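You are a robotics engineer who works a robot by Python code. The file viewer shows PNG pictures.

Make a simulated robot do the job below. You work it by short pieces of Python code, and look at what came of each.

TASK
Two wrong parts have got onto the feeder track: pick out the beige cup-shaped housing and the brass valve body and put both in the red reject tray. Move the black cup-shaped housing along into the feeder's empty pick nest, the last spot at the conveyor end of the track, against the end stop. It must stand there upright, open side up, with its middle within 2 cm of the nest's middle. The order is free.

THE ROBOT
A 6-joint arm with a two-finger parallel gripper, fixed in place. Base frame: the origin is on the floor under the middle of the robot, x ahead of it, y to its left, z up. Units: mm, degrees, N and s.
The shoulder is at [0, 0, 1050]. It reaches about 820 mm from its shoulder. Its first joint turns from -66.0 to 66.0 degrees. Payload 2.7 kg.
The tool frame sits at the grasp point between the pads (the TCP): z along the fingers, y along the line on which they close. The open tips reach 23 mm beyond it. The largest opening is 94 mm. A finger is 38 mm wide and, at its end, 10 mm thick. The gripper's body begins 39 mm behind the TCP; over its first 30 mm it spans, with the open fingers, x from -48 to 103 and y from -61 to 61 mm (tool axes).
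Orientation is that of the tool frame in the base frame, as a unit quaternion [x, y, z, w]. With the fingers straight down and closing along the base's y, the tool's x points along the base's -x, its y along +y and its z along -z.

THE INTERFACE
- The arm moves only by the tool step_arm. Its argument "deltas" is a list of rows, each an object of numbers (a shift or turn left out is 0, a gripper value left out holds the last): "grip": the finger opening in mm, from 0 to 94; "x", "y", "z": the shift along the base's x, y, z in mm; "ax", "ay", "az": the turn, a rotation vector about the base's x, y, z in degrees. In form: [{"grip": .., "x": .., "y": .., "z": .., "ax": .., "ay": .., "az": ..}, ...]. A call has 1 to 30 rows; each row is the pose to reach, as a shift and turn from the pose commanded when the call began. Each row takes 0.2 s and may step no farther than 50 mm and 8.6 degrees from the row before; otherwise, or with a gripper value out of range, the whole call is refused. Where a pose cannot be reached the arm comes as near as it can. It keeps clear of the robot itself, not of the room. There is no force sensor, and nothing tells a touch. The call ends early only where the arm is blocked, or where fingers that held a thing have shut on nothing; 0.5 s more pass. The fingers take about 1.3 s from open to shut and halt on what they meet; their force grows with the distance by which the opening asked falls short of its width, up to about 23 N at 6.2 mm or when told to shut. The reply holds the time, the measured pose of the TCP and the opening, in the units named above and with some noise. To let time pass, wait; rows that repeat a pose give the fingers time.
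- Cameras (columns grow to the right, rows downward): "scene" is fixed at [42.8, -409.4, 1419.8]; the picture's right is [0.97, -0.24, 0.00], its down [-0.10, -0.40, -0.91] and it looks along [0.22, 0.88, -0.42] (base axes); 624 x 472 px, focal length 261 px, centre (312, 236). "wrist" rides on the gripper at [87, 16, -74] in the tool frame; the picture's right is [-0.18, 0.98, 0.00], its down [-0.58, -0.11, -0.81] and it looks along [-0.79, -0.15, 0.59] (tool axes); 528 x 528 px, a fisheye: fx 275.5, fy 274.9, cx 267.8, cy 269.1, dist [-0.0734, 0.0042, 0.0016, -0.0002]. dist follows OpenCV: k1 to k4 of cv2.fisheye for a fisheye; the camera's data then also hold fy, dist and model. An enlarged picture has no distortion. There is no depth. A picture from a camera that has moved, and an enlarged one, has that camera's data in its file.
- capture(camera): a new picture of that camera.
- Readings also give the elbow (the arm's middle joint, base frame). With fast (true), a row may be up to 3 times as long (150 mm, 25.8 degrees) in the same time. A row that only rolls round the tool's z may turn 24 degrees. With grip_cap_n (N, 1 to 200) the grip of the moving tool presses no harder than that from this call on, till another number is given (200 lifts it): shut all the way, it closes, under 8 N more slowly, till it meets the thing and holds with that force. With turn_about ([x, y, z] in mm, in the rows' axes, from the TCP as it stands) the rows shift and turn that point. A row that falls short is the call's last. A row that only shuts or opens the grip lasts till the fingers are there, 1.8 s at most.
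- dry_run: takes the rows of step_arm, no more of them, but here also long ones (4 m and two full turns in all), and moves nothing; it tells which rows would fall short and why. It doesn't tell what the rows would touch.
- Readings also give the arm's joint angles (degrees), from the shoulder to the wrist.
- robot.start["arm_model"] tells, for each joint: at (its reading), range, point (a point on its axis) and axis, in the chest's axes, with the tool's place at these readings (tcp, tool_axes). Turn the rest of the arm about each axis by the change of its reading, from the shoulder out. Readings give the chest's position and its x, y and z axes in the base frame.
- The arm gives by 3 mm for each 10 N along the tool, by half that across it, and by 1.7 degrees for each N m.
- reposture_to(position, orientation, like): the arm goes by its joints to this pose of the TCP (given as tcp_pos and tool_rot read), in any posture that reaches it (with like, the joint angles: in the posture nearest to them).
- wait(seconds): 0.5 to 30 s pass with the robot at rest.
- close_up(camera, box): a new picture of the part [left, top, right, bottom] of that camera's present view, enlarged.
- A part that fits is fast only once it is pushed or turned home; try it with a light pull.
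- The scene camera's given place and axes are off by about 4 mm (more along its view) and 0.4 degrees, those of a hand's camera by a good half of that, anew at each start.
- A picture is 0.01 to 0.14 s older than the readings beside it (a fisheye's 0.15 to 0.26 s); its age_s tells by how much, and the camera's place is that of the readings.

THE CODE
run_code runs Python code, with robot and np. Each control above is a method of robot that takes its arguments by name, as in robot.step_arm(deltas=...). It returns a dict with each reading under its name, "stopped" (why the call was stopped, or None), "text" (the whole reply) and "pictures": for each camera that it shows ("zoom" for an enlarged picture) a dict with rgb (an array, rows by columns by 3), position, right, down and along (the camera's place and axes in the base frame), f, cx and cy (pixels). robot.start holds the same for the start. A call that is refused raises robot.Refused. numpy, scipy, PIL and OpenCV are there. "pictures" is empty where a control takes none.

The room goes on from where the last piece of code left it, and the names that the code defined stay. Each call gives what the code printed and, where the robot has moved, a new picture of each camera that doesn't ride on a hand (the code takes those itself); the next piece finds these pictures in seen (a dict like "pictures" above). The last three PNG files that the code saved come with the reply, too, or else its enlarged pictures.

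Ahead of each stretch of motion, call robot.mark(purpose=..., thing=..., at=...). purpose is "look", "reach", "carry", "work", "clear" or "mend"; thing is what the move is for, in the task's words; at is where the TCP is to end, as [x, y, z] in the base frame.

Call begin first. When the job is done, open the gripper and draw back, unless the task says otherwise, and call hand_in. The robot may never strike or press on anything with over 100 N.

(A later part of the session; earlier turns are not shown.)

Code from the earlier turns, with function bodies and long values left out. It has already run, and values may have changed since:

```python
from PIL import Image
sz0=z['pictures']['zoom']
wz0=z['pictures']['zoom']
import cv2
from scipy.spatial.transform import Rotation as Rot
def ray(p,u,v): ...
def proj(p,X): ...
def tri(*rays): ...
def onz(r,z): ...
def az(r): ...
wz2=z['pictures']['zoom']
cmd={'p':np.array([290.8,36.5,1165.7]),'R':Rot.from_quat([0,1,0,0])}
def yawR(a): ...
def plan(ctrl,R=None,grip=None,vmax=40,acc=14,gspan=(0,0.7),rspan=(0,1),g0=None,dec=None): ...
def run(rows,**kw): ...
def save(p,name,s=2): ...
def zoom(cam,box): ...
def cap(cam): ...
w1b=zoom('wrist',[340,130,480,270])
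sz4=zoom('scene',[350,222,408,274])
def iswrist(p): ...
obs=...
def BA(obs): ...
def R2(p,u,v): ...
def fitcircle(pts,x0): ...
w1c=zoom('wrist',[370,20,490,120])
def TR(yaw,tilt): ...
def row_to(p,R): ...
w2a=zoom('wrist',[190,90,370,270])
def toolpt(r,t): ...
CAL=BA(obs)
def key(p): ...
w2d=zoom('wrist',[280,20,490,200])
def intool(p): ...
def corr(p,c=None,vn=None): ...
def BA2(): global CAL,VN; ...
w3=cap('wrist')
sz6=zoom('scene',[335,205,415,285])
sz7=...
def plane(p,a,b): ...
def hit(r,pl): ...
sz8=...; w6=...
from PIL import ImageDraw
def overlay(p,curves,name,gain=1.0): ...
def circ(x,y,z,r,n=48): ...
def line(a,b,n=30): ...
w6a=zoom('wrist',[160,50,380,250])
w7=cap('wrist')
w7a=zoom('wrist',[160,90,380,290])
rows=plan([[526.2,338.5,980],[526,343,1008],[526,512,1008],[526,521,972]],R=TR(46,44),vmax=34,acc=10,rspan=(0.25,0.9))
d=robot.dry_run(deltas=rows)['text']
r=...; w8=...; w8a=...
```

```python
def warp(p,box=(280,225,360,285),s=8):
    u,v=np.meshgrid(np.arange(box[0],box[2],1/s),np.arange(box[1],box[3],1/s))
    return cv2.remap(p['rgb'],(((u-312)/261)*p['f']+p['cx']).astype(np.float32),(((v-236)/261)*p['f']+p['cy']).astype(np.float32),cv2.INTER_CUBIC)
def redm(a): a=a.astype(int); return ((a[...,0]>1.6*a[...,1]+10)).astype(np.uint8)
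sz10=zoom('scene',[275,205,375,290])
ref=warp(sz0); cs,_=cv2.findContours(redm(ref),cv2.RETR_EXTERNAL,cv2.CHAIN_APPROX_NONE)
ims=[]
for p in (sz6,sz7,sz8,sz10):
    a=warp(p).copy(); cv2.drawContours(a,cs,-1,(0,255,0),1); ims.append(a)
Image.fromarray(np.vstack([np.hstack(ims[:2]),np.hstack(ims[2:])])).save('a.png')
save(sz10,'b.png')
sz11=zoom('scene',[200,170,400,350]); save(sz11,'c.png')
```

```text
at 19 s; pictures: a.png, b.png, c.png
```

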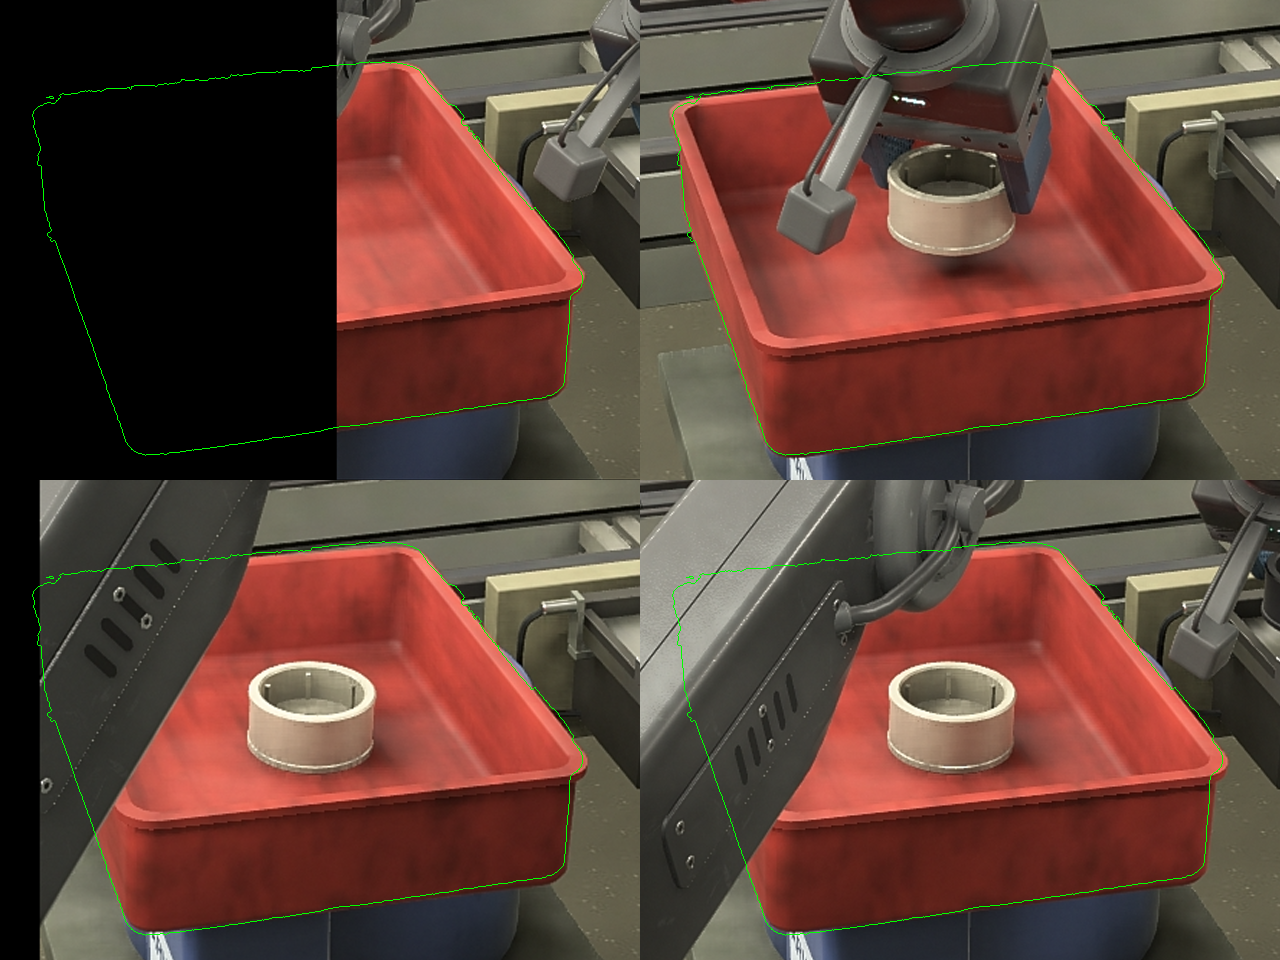

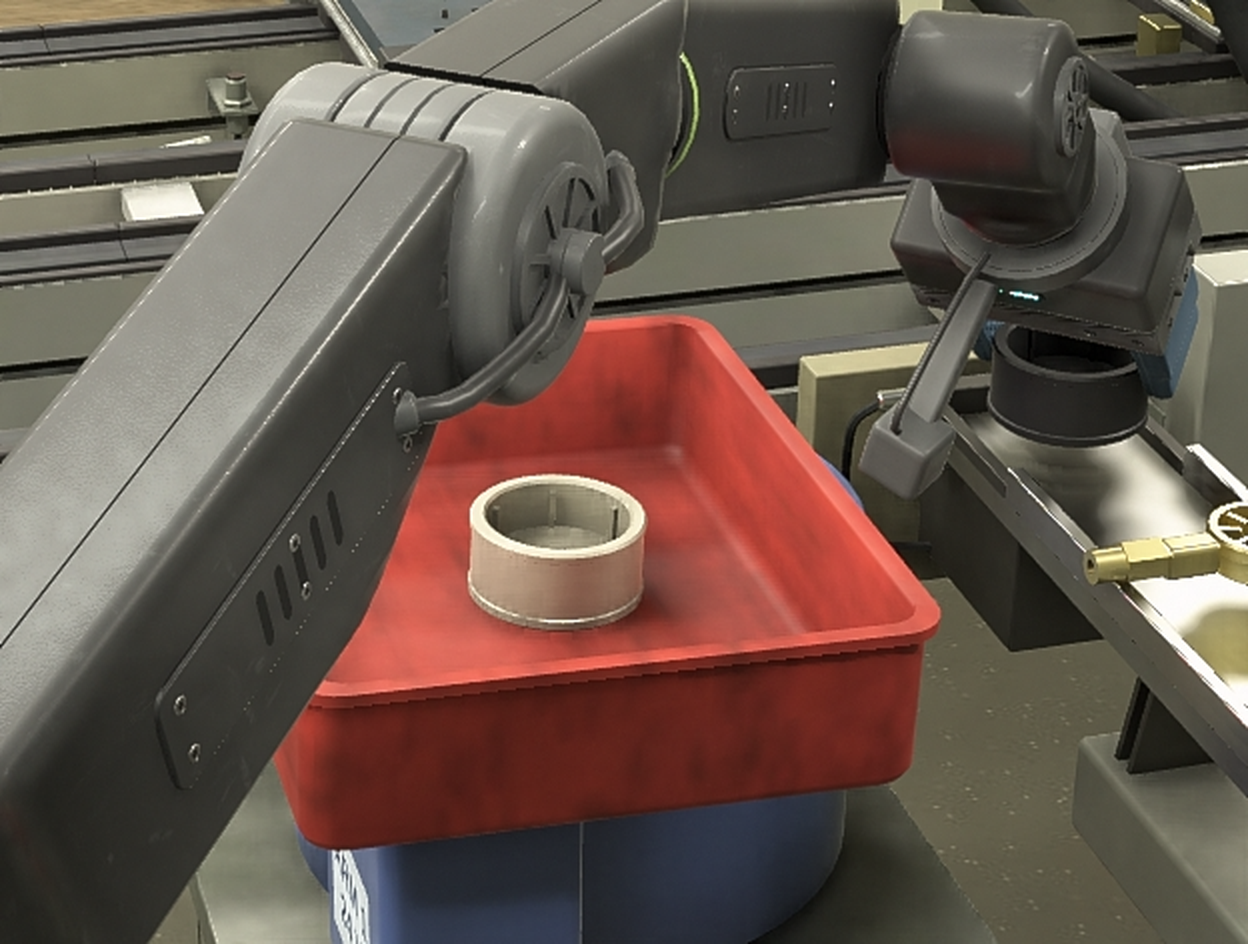

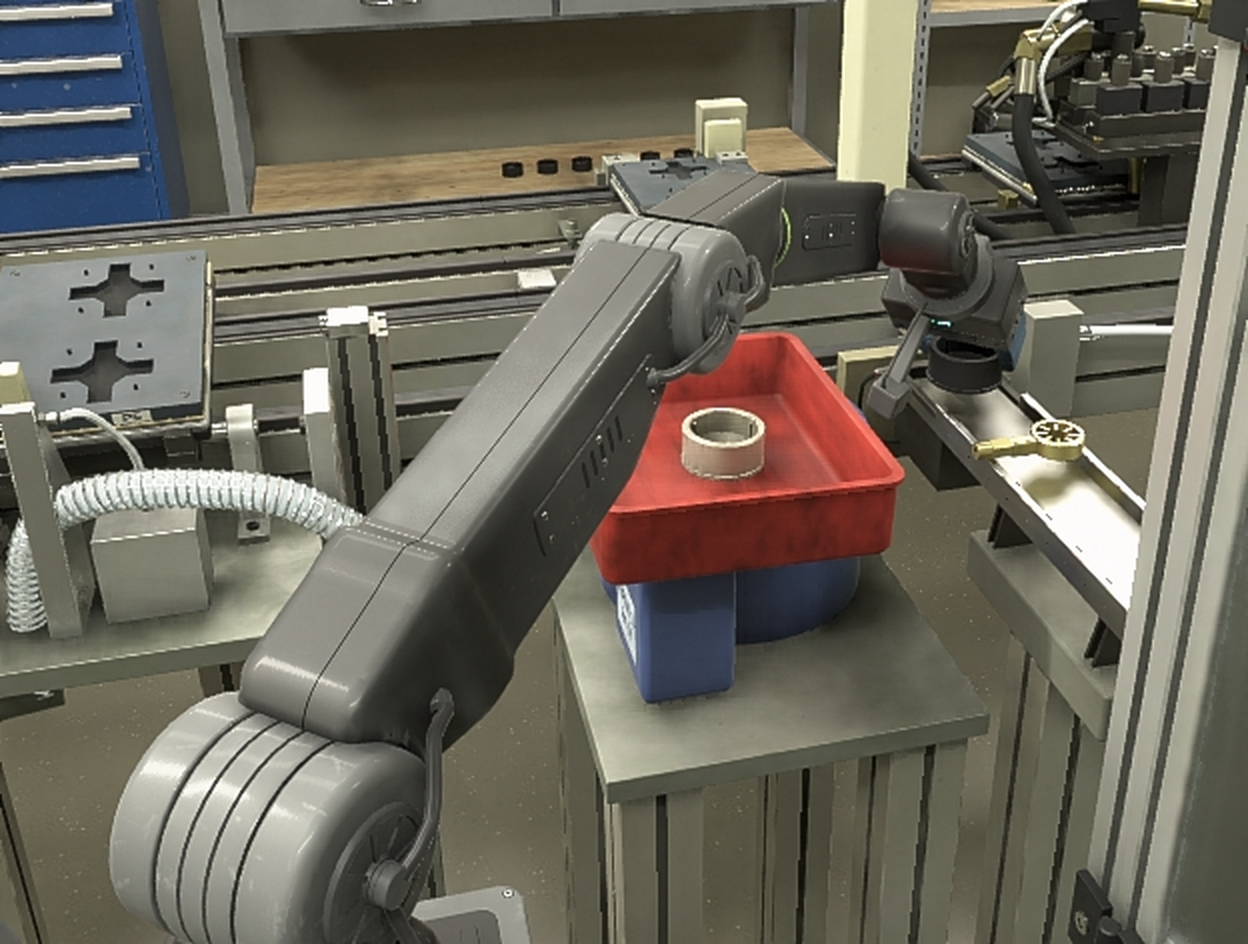

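```python
B,e=tri(R2(w1b,608,25),R2(w2d,742,276),R2(w6,984,306)); print('bolt',B,e)
B2,e=tri(R2(w1b,210,22),R2(w6,1010,256),R2(w7,1036,334)); print('bolt',B2,e)
def fit2(P):
    P=np.array(P)[:,:2]; s=np.linalg.lstsq(np.c_[2*P,np.ones(len(P))],(P**2).sum(1),rcond=None)[0]; return s[:2],np.sqrt(s[2]+s[0]**2+s[1]**2)
zb=B[2]
print('disk',fit2([onz(R2(w1b,*q),zb) for q in [(75,35),(200,128),(350,160),(560,120),(790,5)]]+[onz(R2(w2d,*q),zb) for q in [(690,437),(1050,350)]]))
for z in (zb,zb+8,zb+16): print('dome',z,fit2([onz(R2(w1c,*q),z) for q in [(80,755),(150,766),(240,747),(335,697)]]),[onz(R2(w1c,*q),z) for q in [(80,755),(150,766),(335,697)]],onz(R2(w2d,970,100),z))
T,e=tri(R2(wz0,52,358),R2(sz0,797,806)); print('table',T,e)
print('box foot',[onz(R2(sz0,*q),T[2]) for q in [(410,790),(511,776),(385,730)]])
print('cyl foot',[onz(R2(sz0,*q),T[2]) for q in [(515,723),(580,713),(630,692),(651,660)]])
save(w7,'a.png')
```

```text
bolt [420.4 536.9 910.4] [0.2, 0.4, 0.3]
bolt [406.  463.4 911.1] [0.3, 0.5, 0.4]
disk (array([327.3, 516.7]), np.float64(108.86735074195093))
dome 910.4398812885626 (array([329.7, 519.3]), np.float64(81.53672921495766)) [array([403.4, 484.4, 910.4]), array([410.1, 506.4, 910.4]), array([403.5, 553.7, 910.4])] [407.4 540.2 910.4]
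dome 918.4398812885626 (array([329.9, 515.1]), np.float64(79.0095013489306)) [array([401.3, 481.3, 918.4]), array([407.8, 502.6, 918.4]), array([401.5, 548.4, 918.4])] [408.3 530.3 918.4]
dome 926.4398812885626 (array([330.1, 510.9]), np.float64(76.48227348293305)) [array([399.2, 478.1, 926.4]), array([405.5, 498.8, 926.4]), array([399.4, 543.1, 926.4])] [409.3 520.4 926.4]
table [454.9 295.2 773.5] [1.0, 1.0]
box foot [array([218.9, 371.8, 773.5]), array([285.9, 368.9, 773.5]), array([216.4, 437.2, 773.5])]
cyl foot [array([304.4, 422.4, 773.5]), array([351.3, 422. , 773.5]), array([393.4, 436.3, 773.5]), array([422. , 469.5, 773.5])]
at 19 s; pictures: a.png
```

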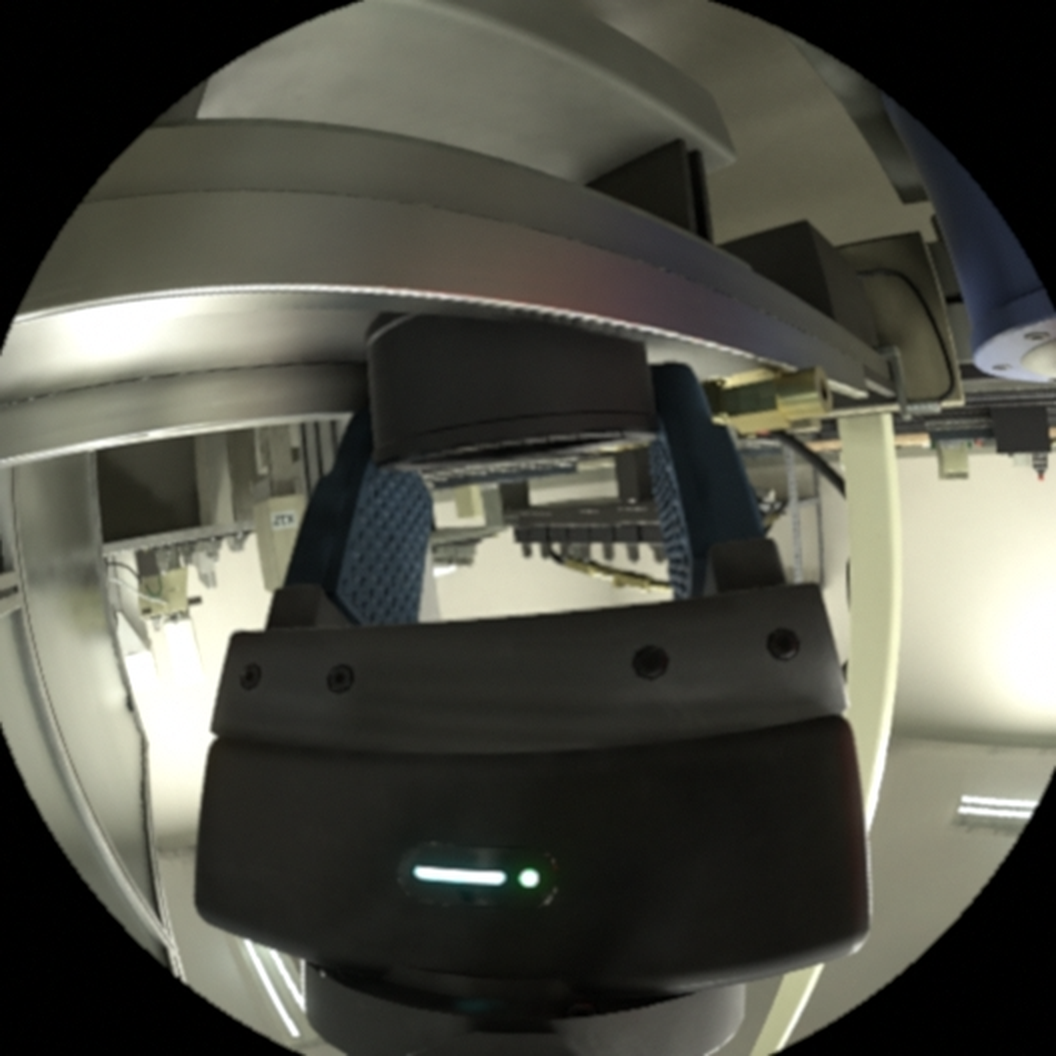

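```python
obs['rail'].append((w8a,258,300)); obs['sens'].append((w8a,990,346)); obs['tan'].append((w8,917,268))
obs['sp1'].append((w6a,792,58)); obs['sp2'].append((w6a,827,97)); obs['vtip'].append((w6a,1008,603)); obs['flag'].append((w6a,882,826)); obs['dark'].append((w6,785,172))
obs['rail'].append((w3,676,312)); obs['vtip'].append((w3,101,272)); obs['dark'].append((w3,603,99)); obs['sens'].append((w3,938,351))
obs['railin']=[(w8a,222,344),(w2a,688,167),(w3,664,321)]
BA2()
for n in obs: print(n,tri(*[R2(*o) for o in obs[n]]))
print('stop top near +x',tri(R2(w1b,475,675),R2(sz4,443,297),R2(wz2,548,690),R2(w2a,779,622)))
print('far rail end',onz(R2(w8,303,302),911), 'stop base',onz(R2(w8a,640,422),911),'stop top',onz(R2(w8a,600,523),922.3))
c=np.array(cmd['p'])+[1.4,1.6,-14.5]; print(c, corr(w8a)['position'], cmd['p']+cmd['R'].apply(corr(intool(w8a),CAL,{})['position']))
overlay(w8a,[circ(*c,31),circ(c[0],c[1],c[2]-29,31),line([493,560,911],[562,560,911]),line([487,560.5,922.3],[566,560.5,922.3]),line([487,486,917.7],[487,560,917.7])],'b.png',1.5)
sz12=zoom('scene',[345,222,395,262])
overlay(sz12,[circ(*c,31),circ(c[0],c[1],c[2]-29,31),line([493,486,911],[562,486,911]),line([562,400,924.5],[562,486,924.5]),line([493,400,924.5],[493,486,924.5])],'c.png',1.5)
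```

```text
sd [1.5 1.2 1.3] cost 25.368878596978252
[1.98, -1.64, -1.64, 0.1, 0.15, -0.0, 6.4, -4.4, 3.44, -0.08, 0.36, 0.2] [-0.5 -0.4  0.1] {(np.int64(205), np.int64(54), np.int64(1238)): array([ 0.2,  0.3, -0. , -0.1,  0. ,  0. ]), (np.int64(339), np.int64(381), np.int64(1169)): array([-0.4, -0.9, -0.8,  0.1,  0. , -0.1]), (np.int64(421), np.int64(418), np.int64(1009)): array([ 0. ,  0.5,  0.6, -0. , -0. ,  0. ]), (np.int64(430), np.int64(422), np.int64(972)): array([ 0.5, -0.9, -0.5,  0. ,  0. ,  0. ]), (np.int64(436), np.int64(451), np.int64(963)): array([-0.5,  0.7,  0.7, -0. , -0. , -0. ]), (np.int64(438), np.int64(265), np.int64(978)): array([-0.3,  0.2,  0.1,  0. , -0. , -0. ])}
vtip (array([478.3, 397.2, 931.3]), [0.2, 0.2, 0.9, 0.2, 0.4, 0.2])
b-- (array([623.7, 587.3, 942.4]), [0.3, 0.1, 0.3, 0.2])
b-+ (array([622.7, 615.9, 943.5]), [0.1, 0.3, 0.4])
b+- (array([670. , 587.1, 943. ]), [0.4, 0.0, 0.5, 0.3])
b++ (array([670.5, 617.2, 943.1]), [0.4, 0.5, 0.1, 0.5])
sens (array([461.6, 553.1, 925.2]), [0.4, 0.3, 0.2, 0.1, 0.6, 0.2])
tan (array([448.3, 588.7, 920.3]), [0.2, 0.9, 1.5, 0.5, 0.6])
flag (array([571.7, 553.1, 930.9]), [0.3, 0.1, 0.1, 0.4, 0.0])
dark (array([498. , 493.4, 839.7]), [0.3, 0.2, 0.2, 0.5, 0.2, 0.3])
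sp1 (array([505.1, 403.3, 838.6]), [0.2, 0.2, 0.8, 0.2, 0.2])
sp2 (array([505. , 413.2, 838.8]), [0.3, 0.1, 0.6, 0.1, 0.2])
vring (array([544.1, 397.6, 937.4]), [0.3, 0.1, 0.2])
rail (array([487. , 486. , 924.7]), [0.1, 0.5, 0.3, 0.1, 0.5, 0.6])
nrail (array([560.5, 559.2, 917.7]), [0.4, 0.1, 0.4])
railin (array([492.7, 486.6, 924.1]), [0.2, 0.4, 0.6])
stop top near +x (array([566. , 560.9, 922.2]), [0.1, 0.1, 0.4, 0.5])
far rail end [561.2 486.8 911. ] stop base [504.9 560.1 911. ] stop top [512.5 558.9 922.3]
[527.4 522.6 957.5] [433.9 451.3 962.5] [433.  451.1 963. ]
at 19 s; pictures: b.png, c.png
```

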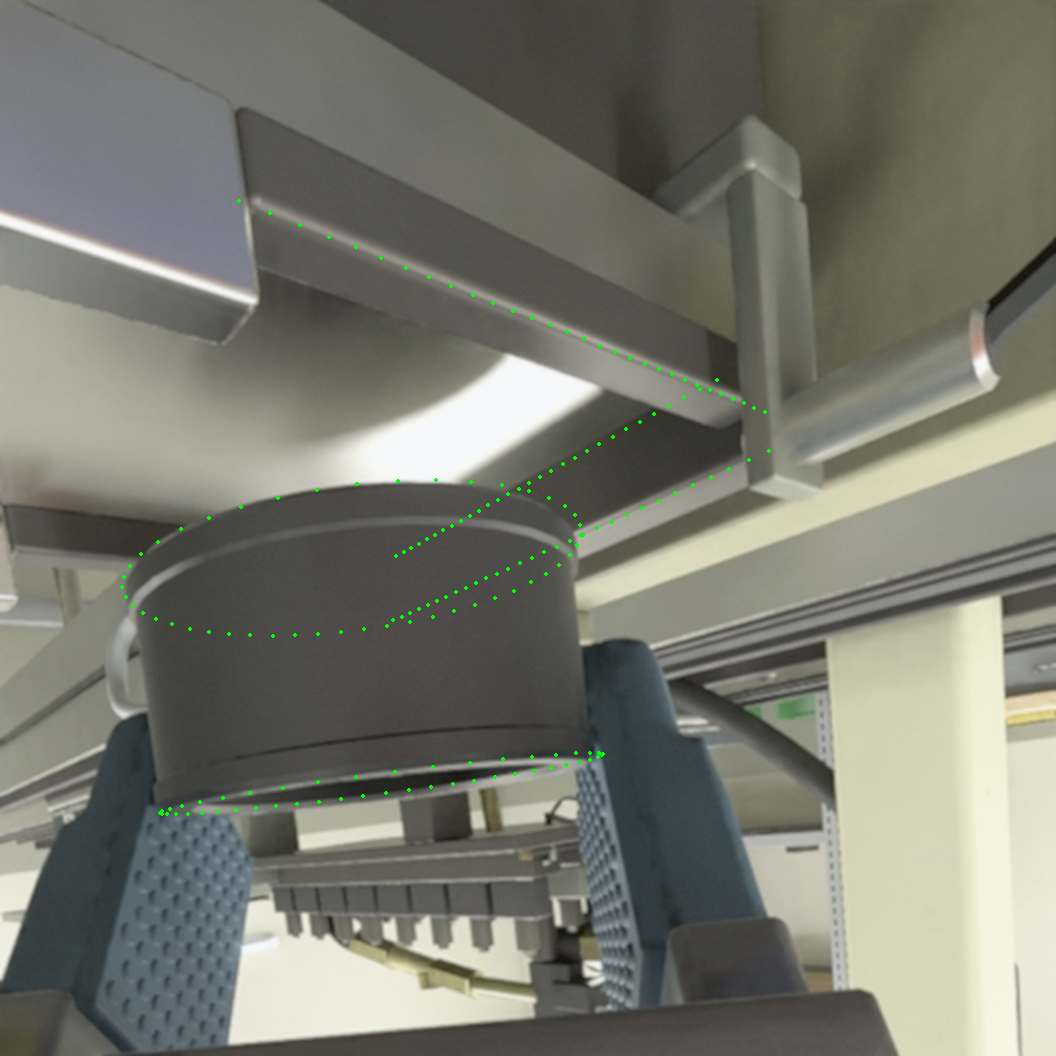

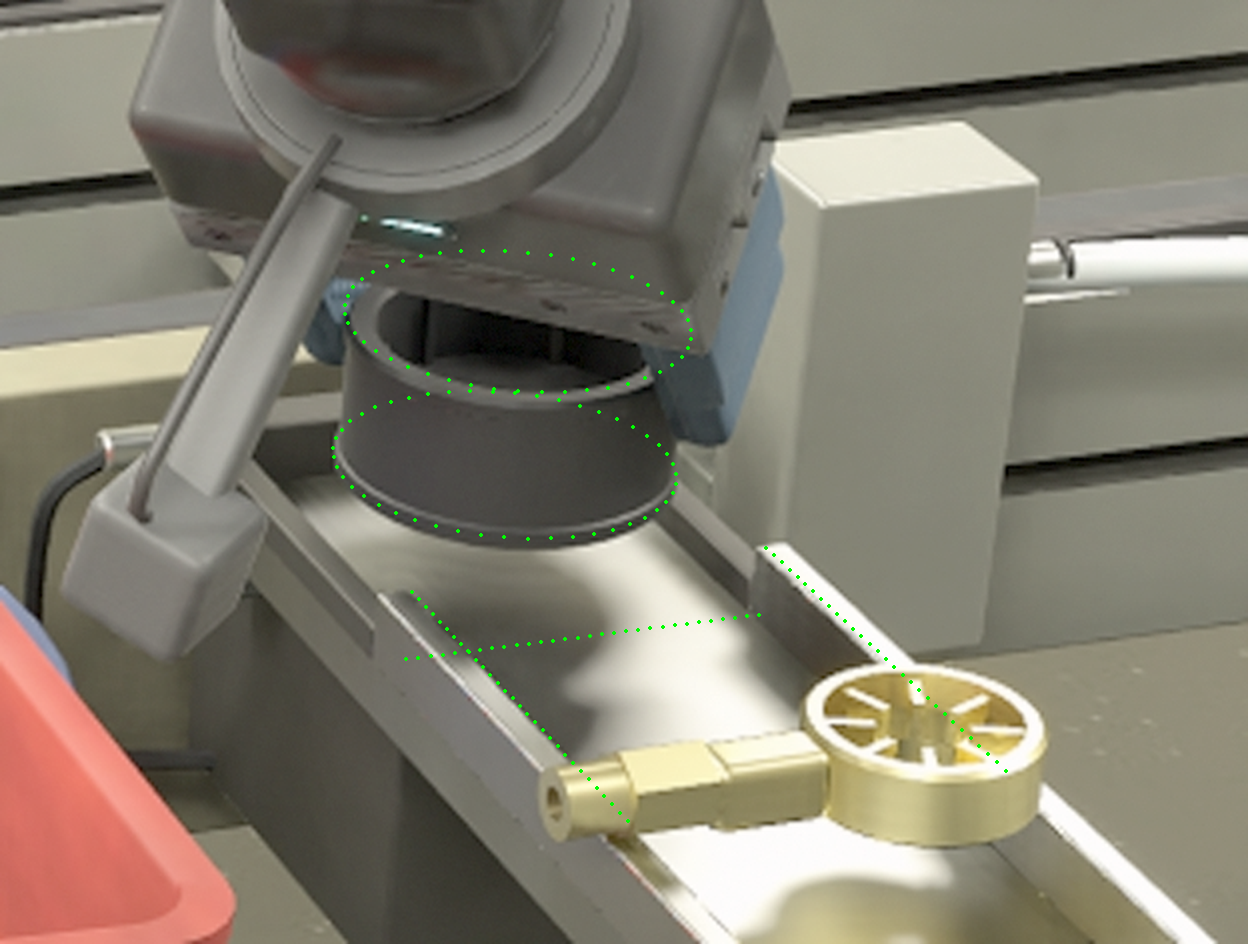

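```python
rows=plan([[525.6,522.5,955.2],[525.6,528.4,954.7]],vmax=8,acc=4,dec=2.5)
r=run(rows); r9=r
w9a=zoom('wrist',[170,90,410,330])
c=np.array(cmd['p'])+[1.4,1.6,-14.5]
overlay(w9a,[circ(*c,31),circ(c[0],c[1],c[2]-29,31),line([493,560,911],[562,560,911]),line([487,560.5,922.3],[566,560.5,922.3]),line([487,486,917.7],[487,560,917.7])],'b.png',1.5)
sz13=zoom('scene',[345,222,395,262]); save(sz13,'c.png')
```

```text
6 rows; stopped None tcp [527.1, 526.4, 955.5] cmd [525.6 528.4 954.7] rot [-0.363, 0.854, 0.146, 0.343] gap 58.7 t 20.6
at 21 s; pictures: scene, b.png, c.png
```

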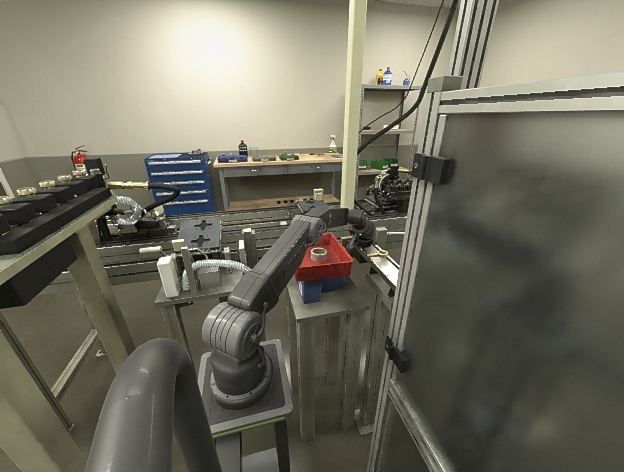

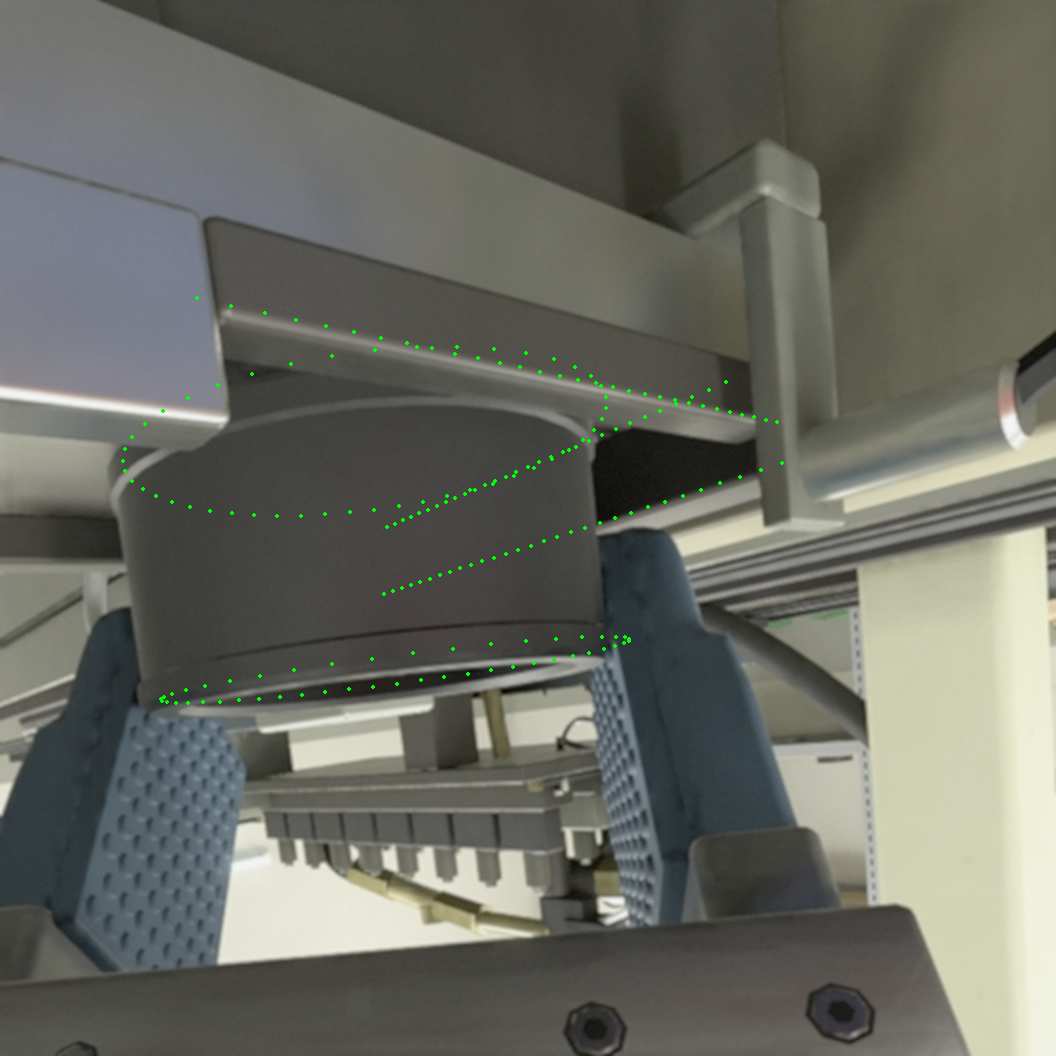

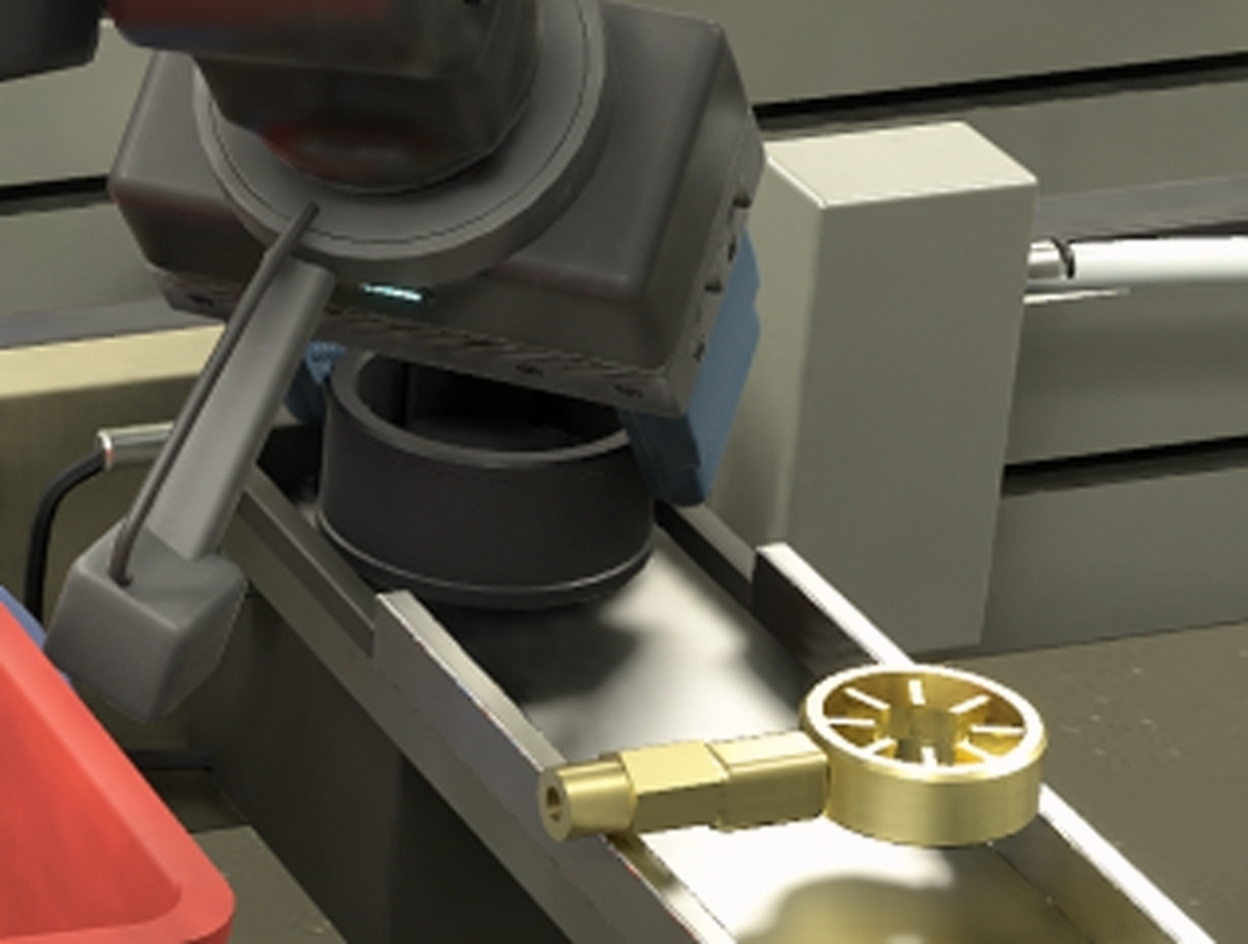

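```python
obs['rail'].append((w9a,229,422)); obs['sens'].append((w9a,1019,405)); obs['railin'].append((w9a,190,449))
BA2()
for p in (w8a,w9a):
    q=corr(p); Mw=np.c_[q['right'],q['down'],q['along']]; t=corr(intool(p),CAL,{}); Mtt=np.c_[t['right'],t['down'],t['along']]
    Rw=Mw@np.linalg.inv(Mtt); print('tcp by picture',q['position']-Rw@t['position'])
def cupc(p,l,r_,rad):
    o,a=R2(p,*l);_,b=R2(p,*r_); a=a[:2]/np.linalg.norm(a[:2]); b=b[:2]/np.linalg.norm(b[:2]); m=(a+b)/np.linalg.norm(a+b); h=np.arccos(a@m)
    return o[:2],m,h
def cross(A,B):
    t=np.linalg.solve(np.c_[A[1],-B[1]],B[0]-A[0]); return A[0]+A[1]*t[0], t[0]*np.sin(A[2]), t[1]*np.sin(B[2])
print(cross(cupc(w9a,(110,490),(597,450),31),cupc(sz13,(315,515),(654,540),31)))
print('stop top',onz(R2(w9a,700,494),922.3),onz(R2(w8a,640,422),911),onz(R2(w8a,600,523),922.3),onz(R2(w2a,1050,345),911),onz(R2(w2a,1050,441),922.3),onz(R2(w1b,540,535),922.3))
```

```text
sd [1.2 0.9 0.9] cost 27.166849062261313
[1.93, -1.63, -1.86, 0.08, 0.17, 0.01, 6.55, -4.23, 3.34, -0.06, 0.34, 0.2] [-0.5 -0.3  0.1] {(np.int64(205), np.int64(54), np.int64(1238)): array([ 0.1,  0.3, -0. , -0.1,  0. ,  0. ]), (np.int64(339), np.int64(381), np.int64(1169)): array([-0.4, -0.9, -0.8,  0.1,  0. , -0.1]), (np.int64(421), np.int64(418), np.int64(1009)): array([ 0.2,  0.5,  0.7, -0.1, -0. ,  0. ]), (np.int64(430), np.int64(422), np.int64(972)): array([ 0.6, -0.8, -0.5,  0. ,  0. ,  0. ]), (np.int64(436), np.int64(451), np.int64(963)): array([-0.5,  0.9,  0.8, -0. , -0. , -0. ]), (np.int64(436), np.int64(455), np.int64(948)): array([-0.5, -0.5, -0.2,  0. , -0. ,  0. ]), (np.int64(438), np.int64(265), np.int64(978)): array([-0.2,  0.3,  0.1,  0. , -0. , -0. ])}
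tcp by picture [526.8 521.5 971.3]
tcp by picture [526.  525.8 954.7]
(array([526.2, 526.3]), np.float64(30.506617646410252), np.float64(30.838513630332148))
stop top [497.8 559.4 922.3] [505.1 560.6 911. ] [512.9 559.6 922.3] [511.1 559.1 911. ] [513.6 559.9 922.3] [522.  560.6 922.3]
at 21 s; pictures: none, as the robot has not moved
```

```python
r=run([dict(x=0.3,y=1.6,z=0.0),dict(x=0.5,y=2.8,z=0.0)])
w10a=zoom('wrist',[170,90,410,330])
overlay(w10a,[],'b.png',1.5)
sz14=zoom('scene',[345,222,395,262]); save(sz14,'c.png')
```

```text
2 rows; stopped None tcp [527.0, 528.2, 955.7] cmd [526.1 531.2 954.7] rot [-0.364, 0.855, 0.143, 0.34] gap 58.6 t 21.3
at 21 s; pictures: scene, b.png, c.png
```

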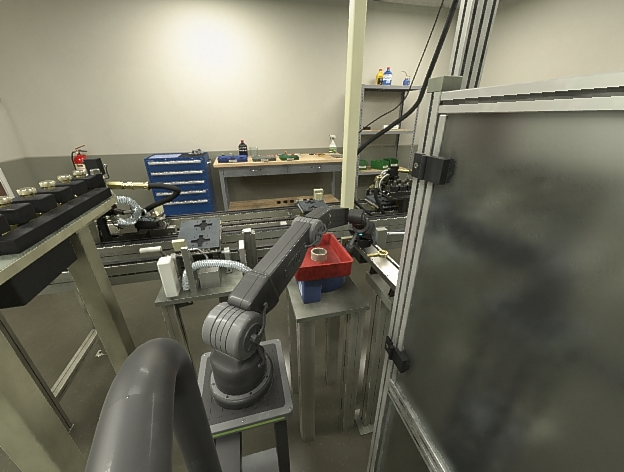

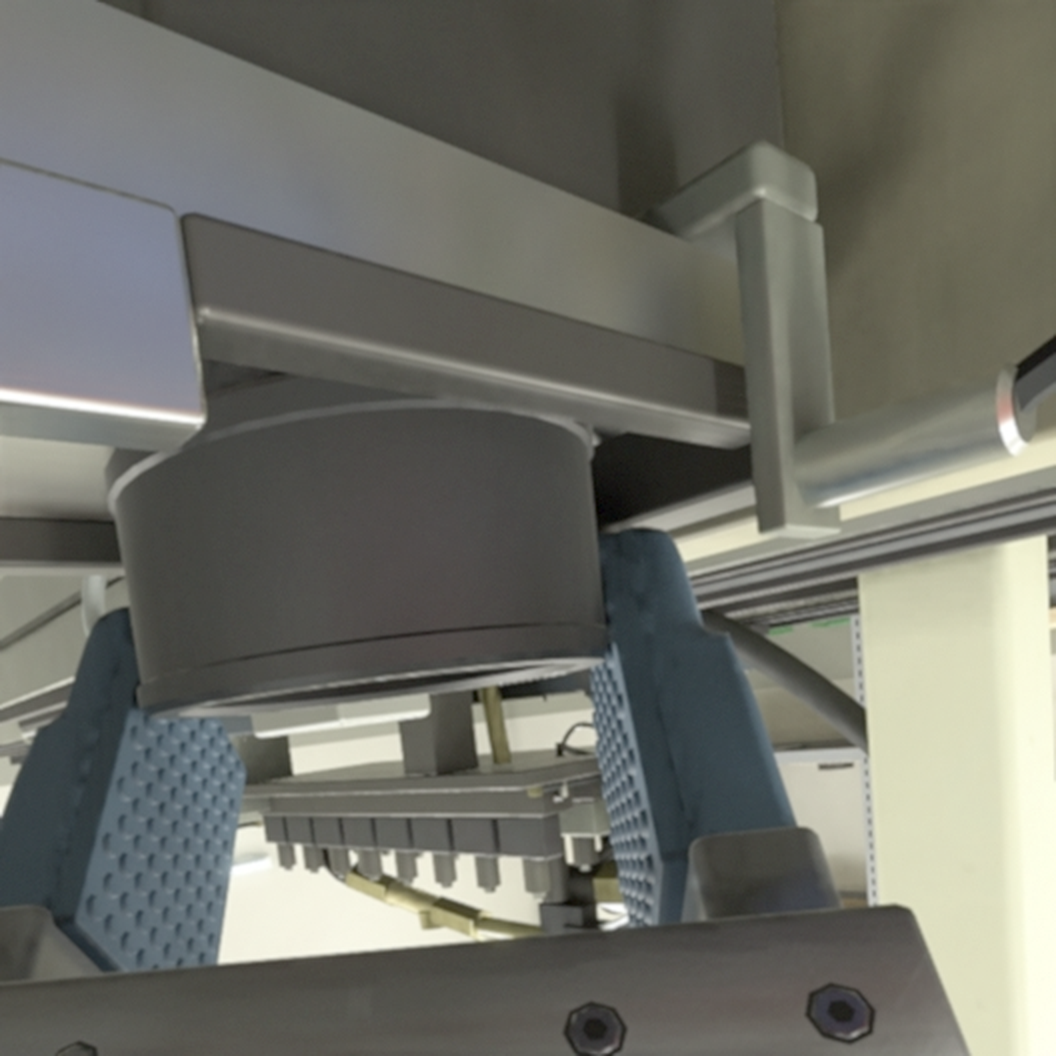

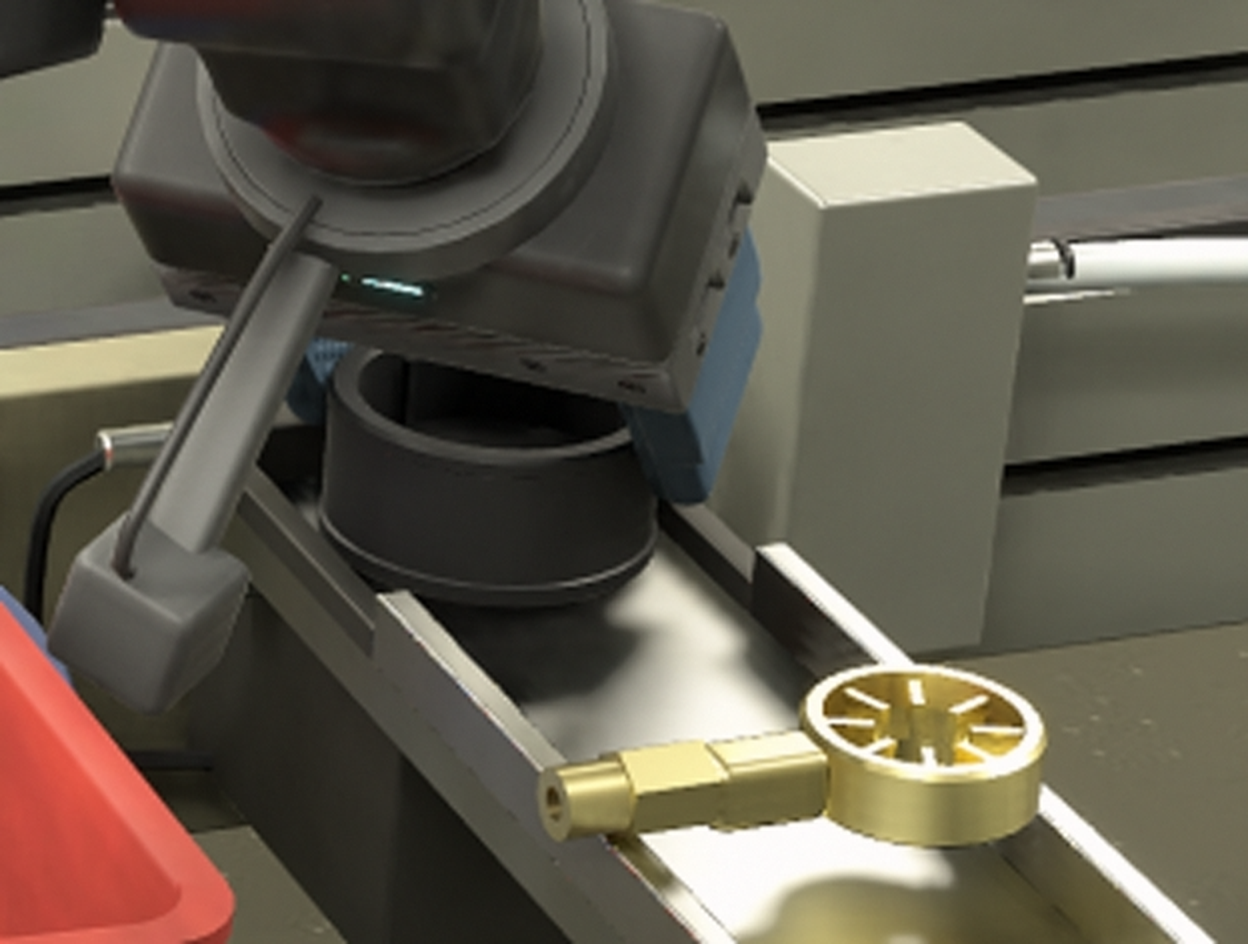

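```python
def check(rows):
    for q in rows:
        p=cmd['p']+[q['x'],q['y'],q['z']]; R=Rot.from_rotvec([q['ax'],q['ay'],q['az']],degrees=True)*cmd['R']
        print(p,'wrist',round(np.linalg.norm(p-172*R.apply([0,0,1])-[0,0,1050.6]),1),'cam',p+R.apply([97,18,-81]),q.get('grip'))
rows=plan([[523,527,980],[518,515,1005],[535,400,1010],[544,397.4,979]],R=TR(0,21),grip=60,gspan=(0.4,1),vmax=26,acc=10,rspan=(0.2,1))
check(rows)
d=robot.dry_run(deltas=rows)['text']; print(d)
if 'every row' in d:
    robot.mark(purpose='clear',thing='black cup-shaped housing',at=[526,531,955])
    r=run([dict(grip=72)])
    robot.mark(purpose='reach',thing='brass valve body',at=[547,397,952])
    r=run(rows); r11=r
    w11=cap('wrist'); save(w11,'a.png')
    w11a=zoom('wrist',[170,60,370,260])
    overlay(w11a,[circ(544.2,397.4,937.6,20),line([561.3,350,924.5],[561.3,450,924.5])],'b.png')
    sz15=zoom('scene',[345,215,405,270]); save(sz15,'c.png')
```

```text
[525.7 530.6 957.9] wrist 628.3 cam [425.2 452.5 948.8] None
[524.5 528.8 967.4] wrist 626.6 cam [424.  450.6 958.3] None
[522.2 524.8 982.9] wrist 623.9 cam [421.  447.5 974.3] None
[520.  513.3 998.8] wrist 619.4 cam [414.9 441.1 993.5] None
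[ 521.7  493.3 1004.2] wrist 613.7 cam [ 410.8  430.1 1004.4] 60.0
[ 524.3  472.8 1006.6] wrist 611.1 cam [ 407.4  422.  1013.9] 60.0
[ 527.3  452.2 1007.7] wrist 611.2 cam [ 405.8  416.1 1023. ] 60.0
[ 530.9  431.7 1006.6] wrist 613.0 cam [ 407.1  411.1 1029.8] 60.0
[ 535.5  412.4 1001. ] wrist 615.9 cam [ 411.7  406.7 1031.3] 60.0
[540.2 401.1 990.8] wrist 621.7 cam [ 417.8  407.6 1026.7] 60.0
[543.1 397.8 982.1] wrist 628.4 cam [ 422.6  412.7 1021.7] 60.0
[544.  397.4 979. ] wrist 631.3 cam [ 424.4  415.4 1019.9] 60.0
every row is in reach
1 rows; stopped None tcp [526.3, 531.5, 952.8] cmd [526.1 531.2 954.7] rot [-0.364, 0.854, 0.147, 0.343] gap 73.0 t 22.2
12 rows; stopped None tcp [544.4, 397.6, 978.8] cmd [544.  397.4 979. ] rot [0.001, 0.984, 0.0, 0.181] gap 59.6 t 24.9
at 25 s; pictures: scene, a.png, b.png, c.png
```

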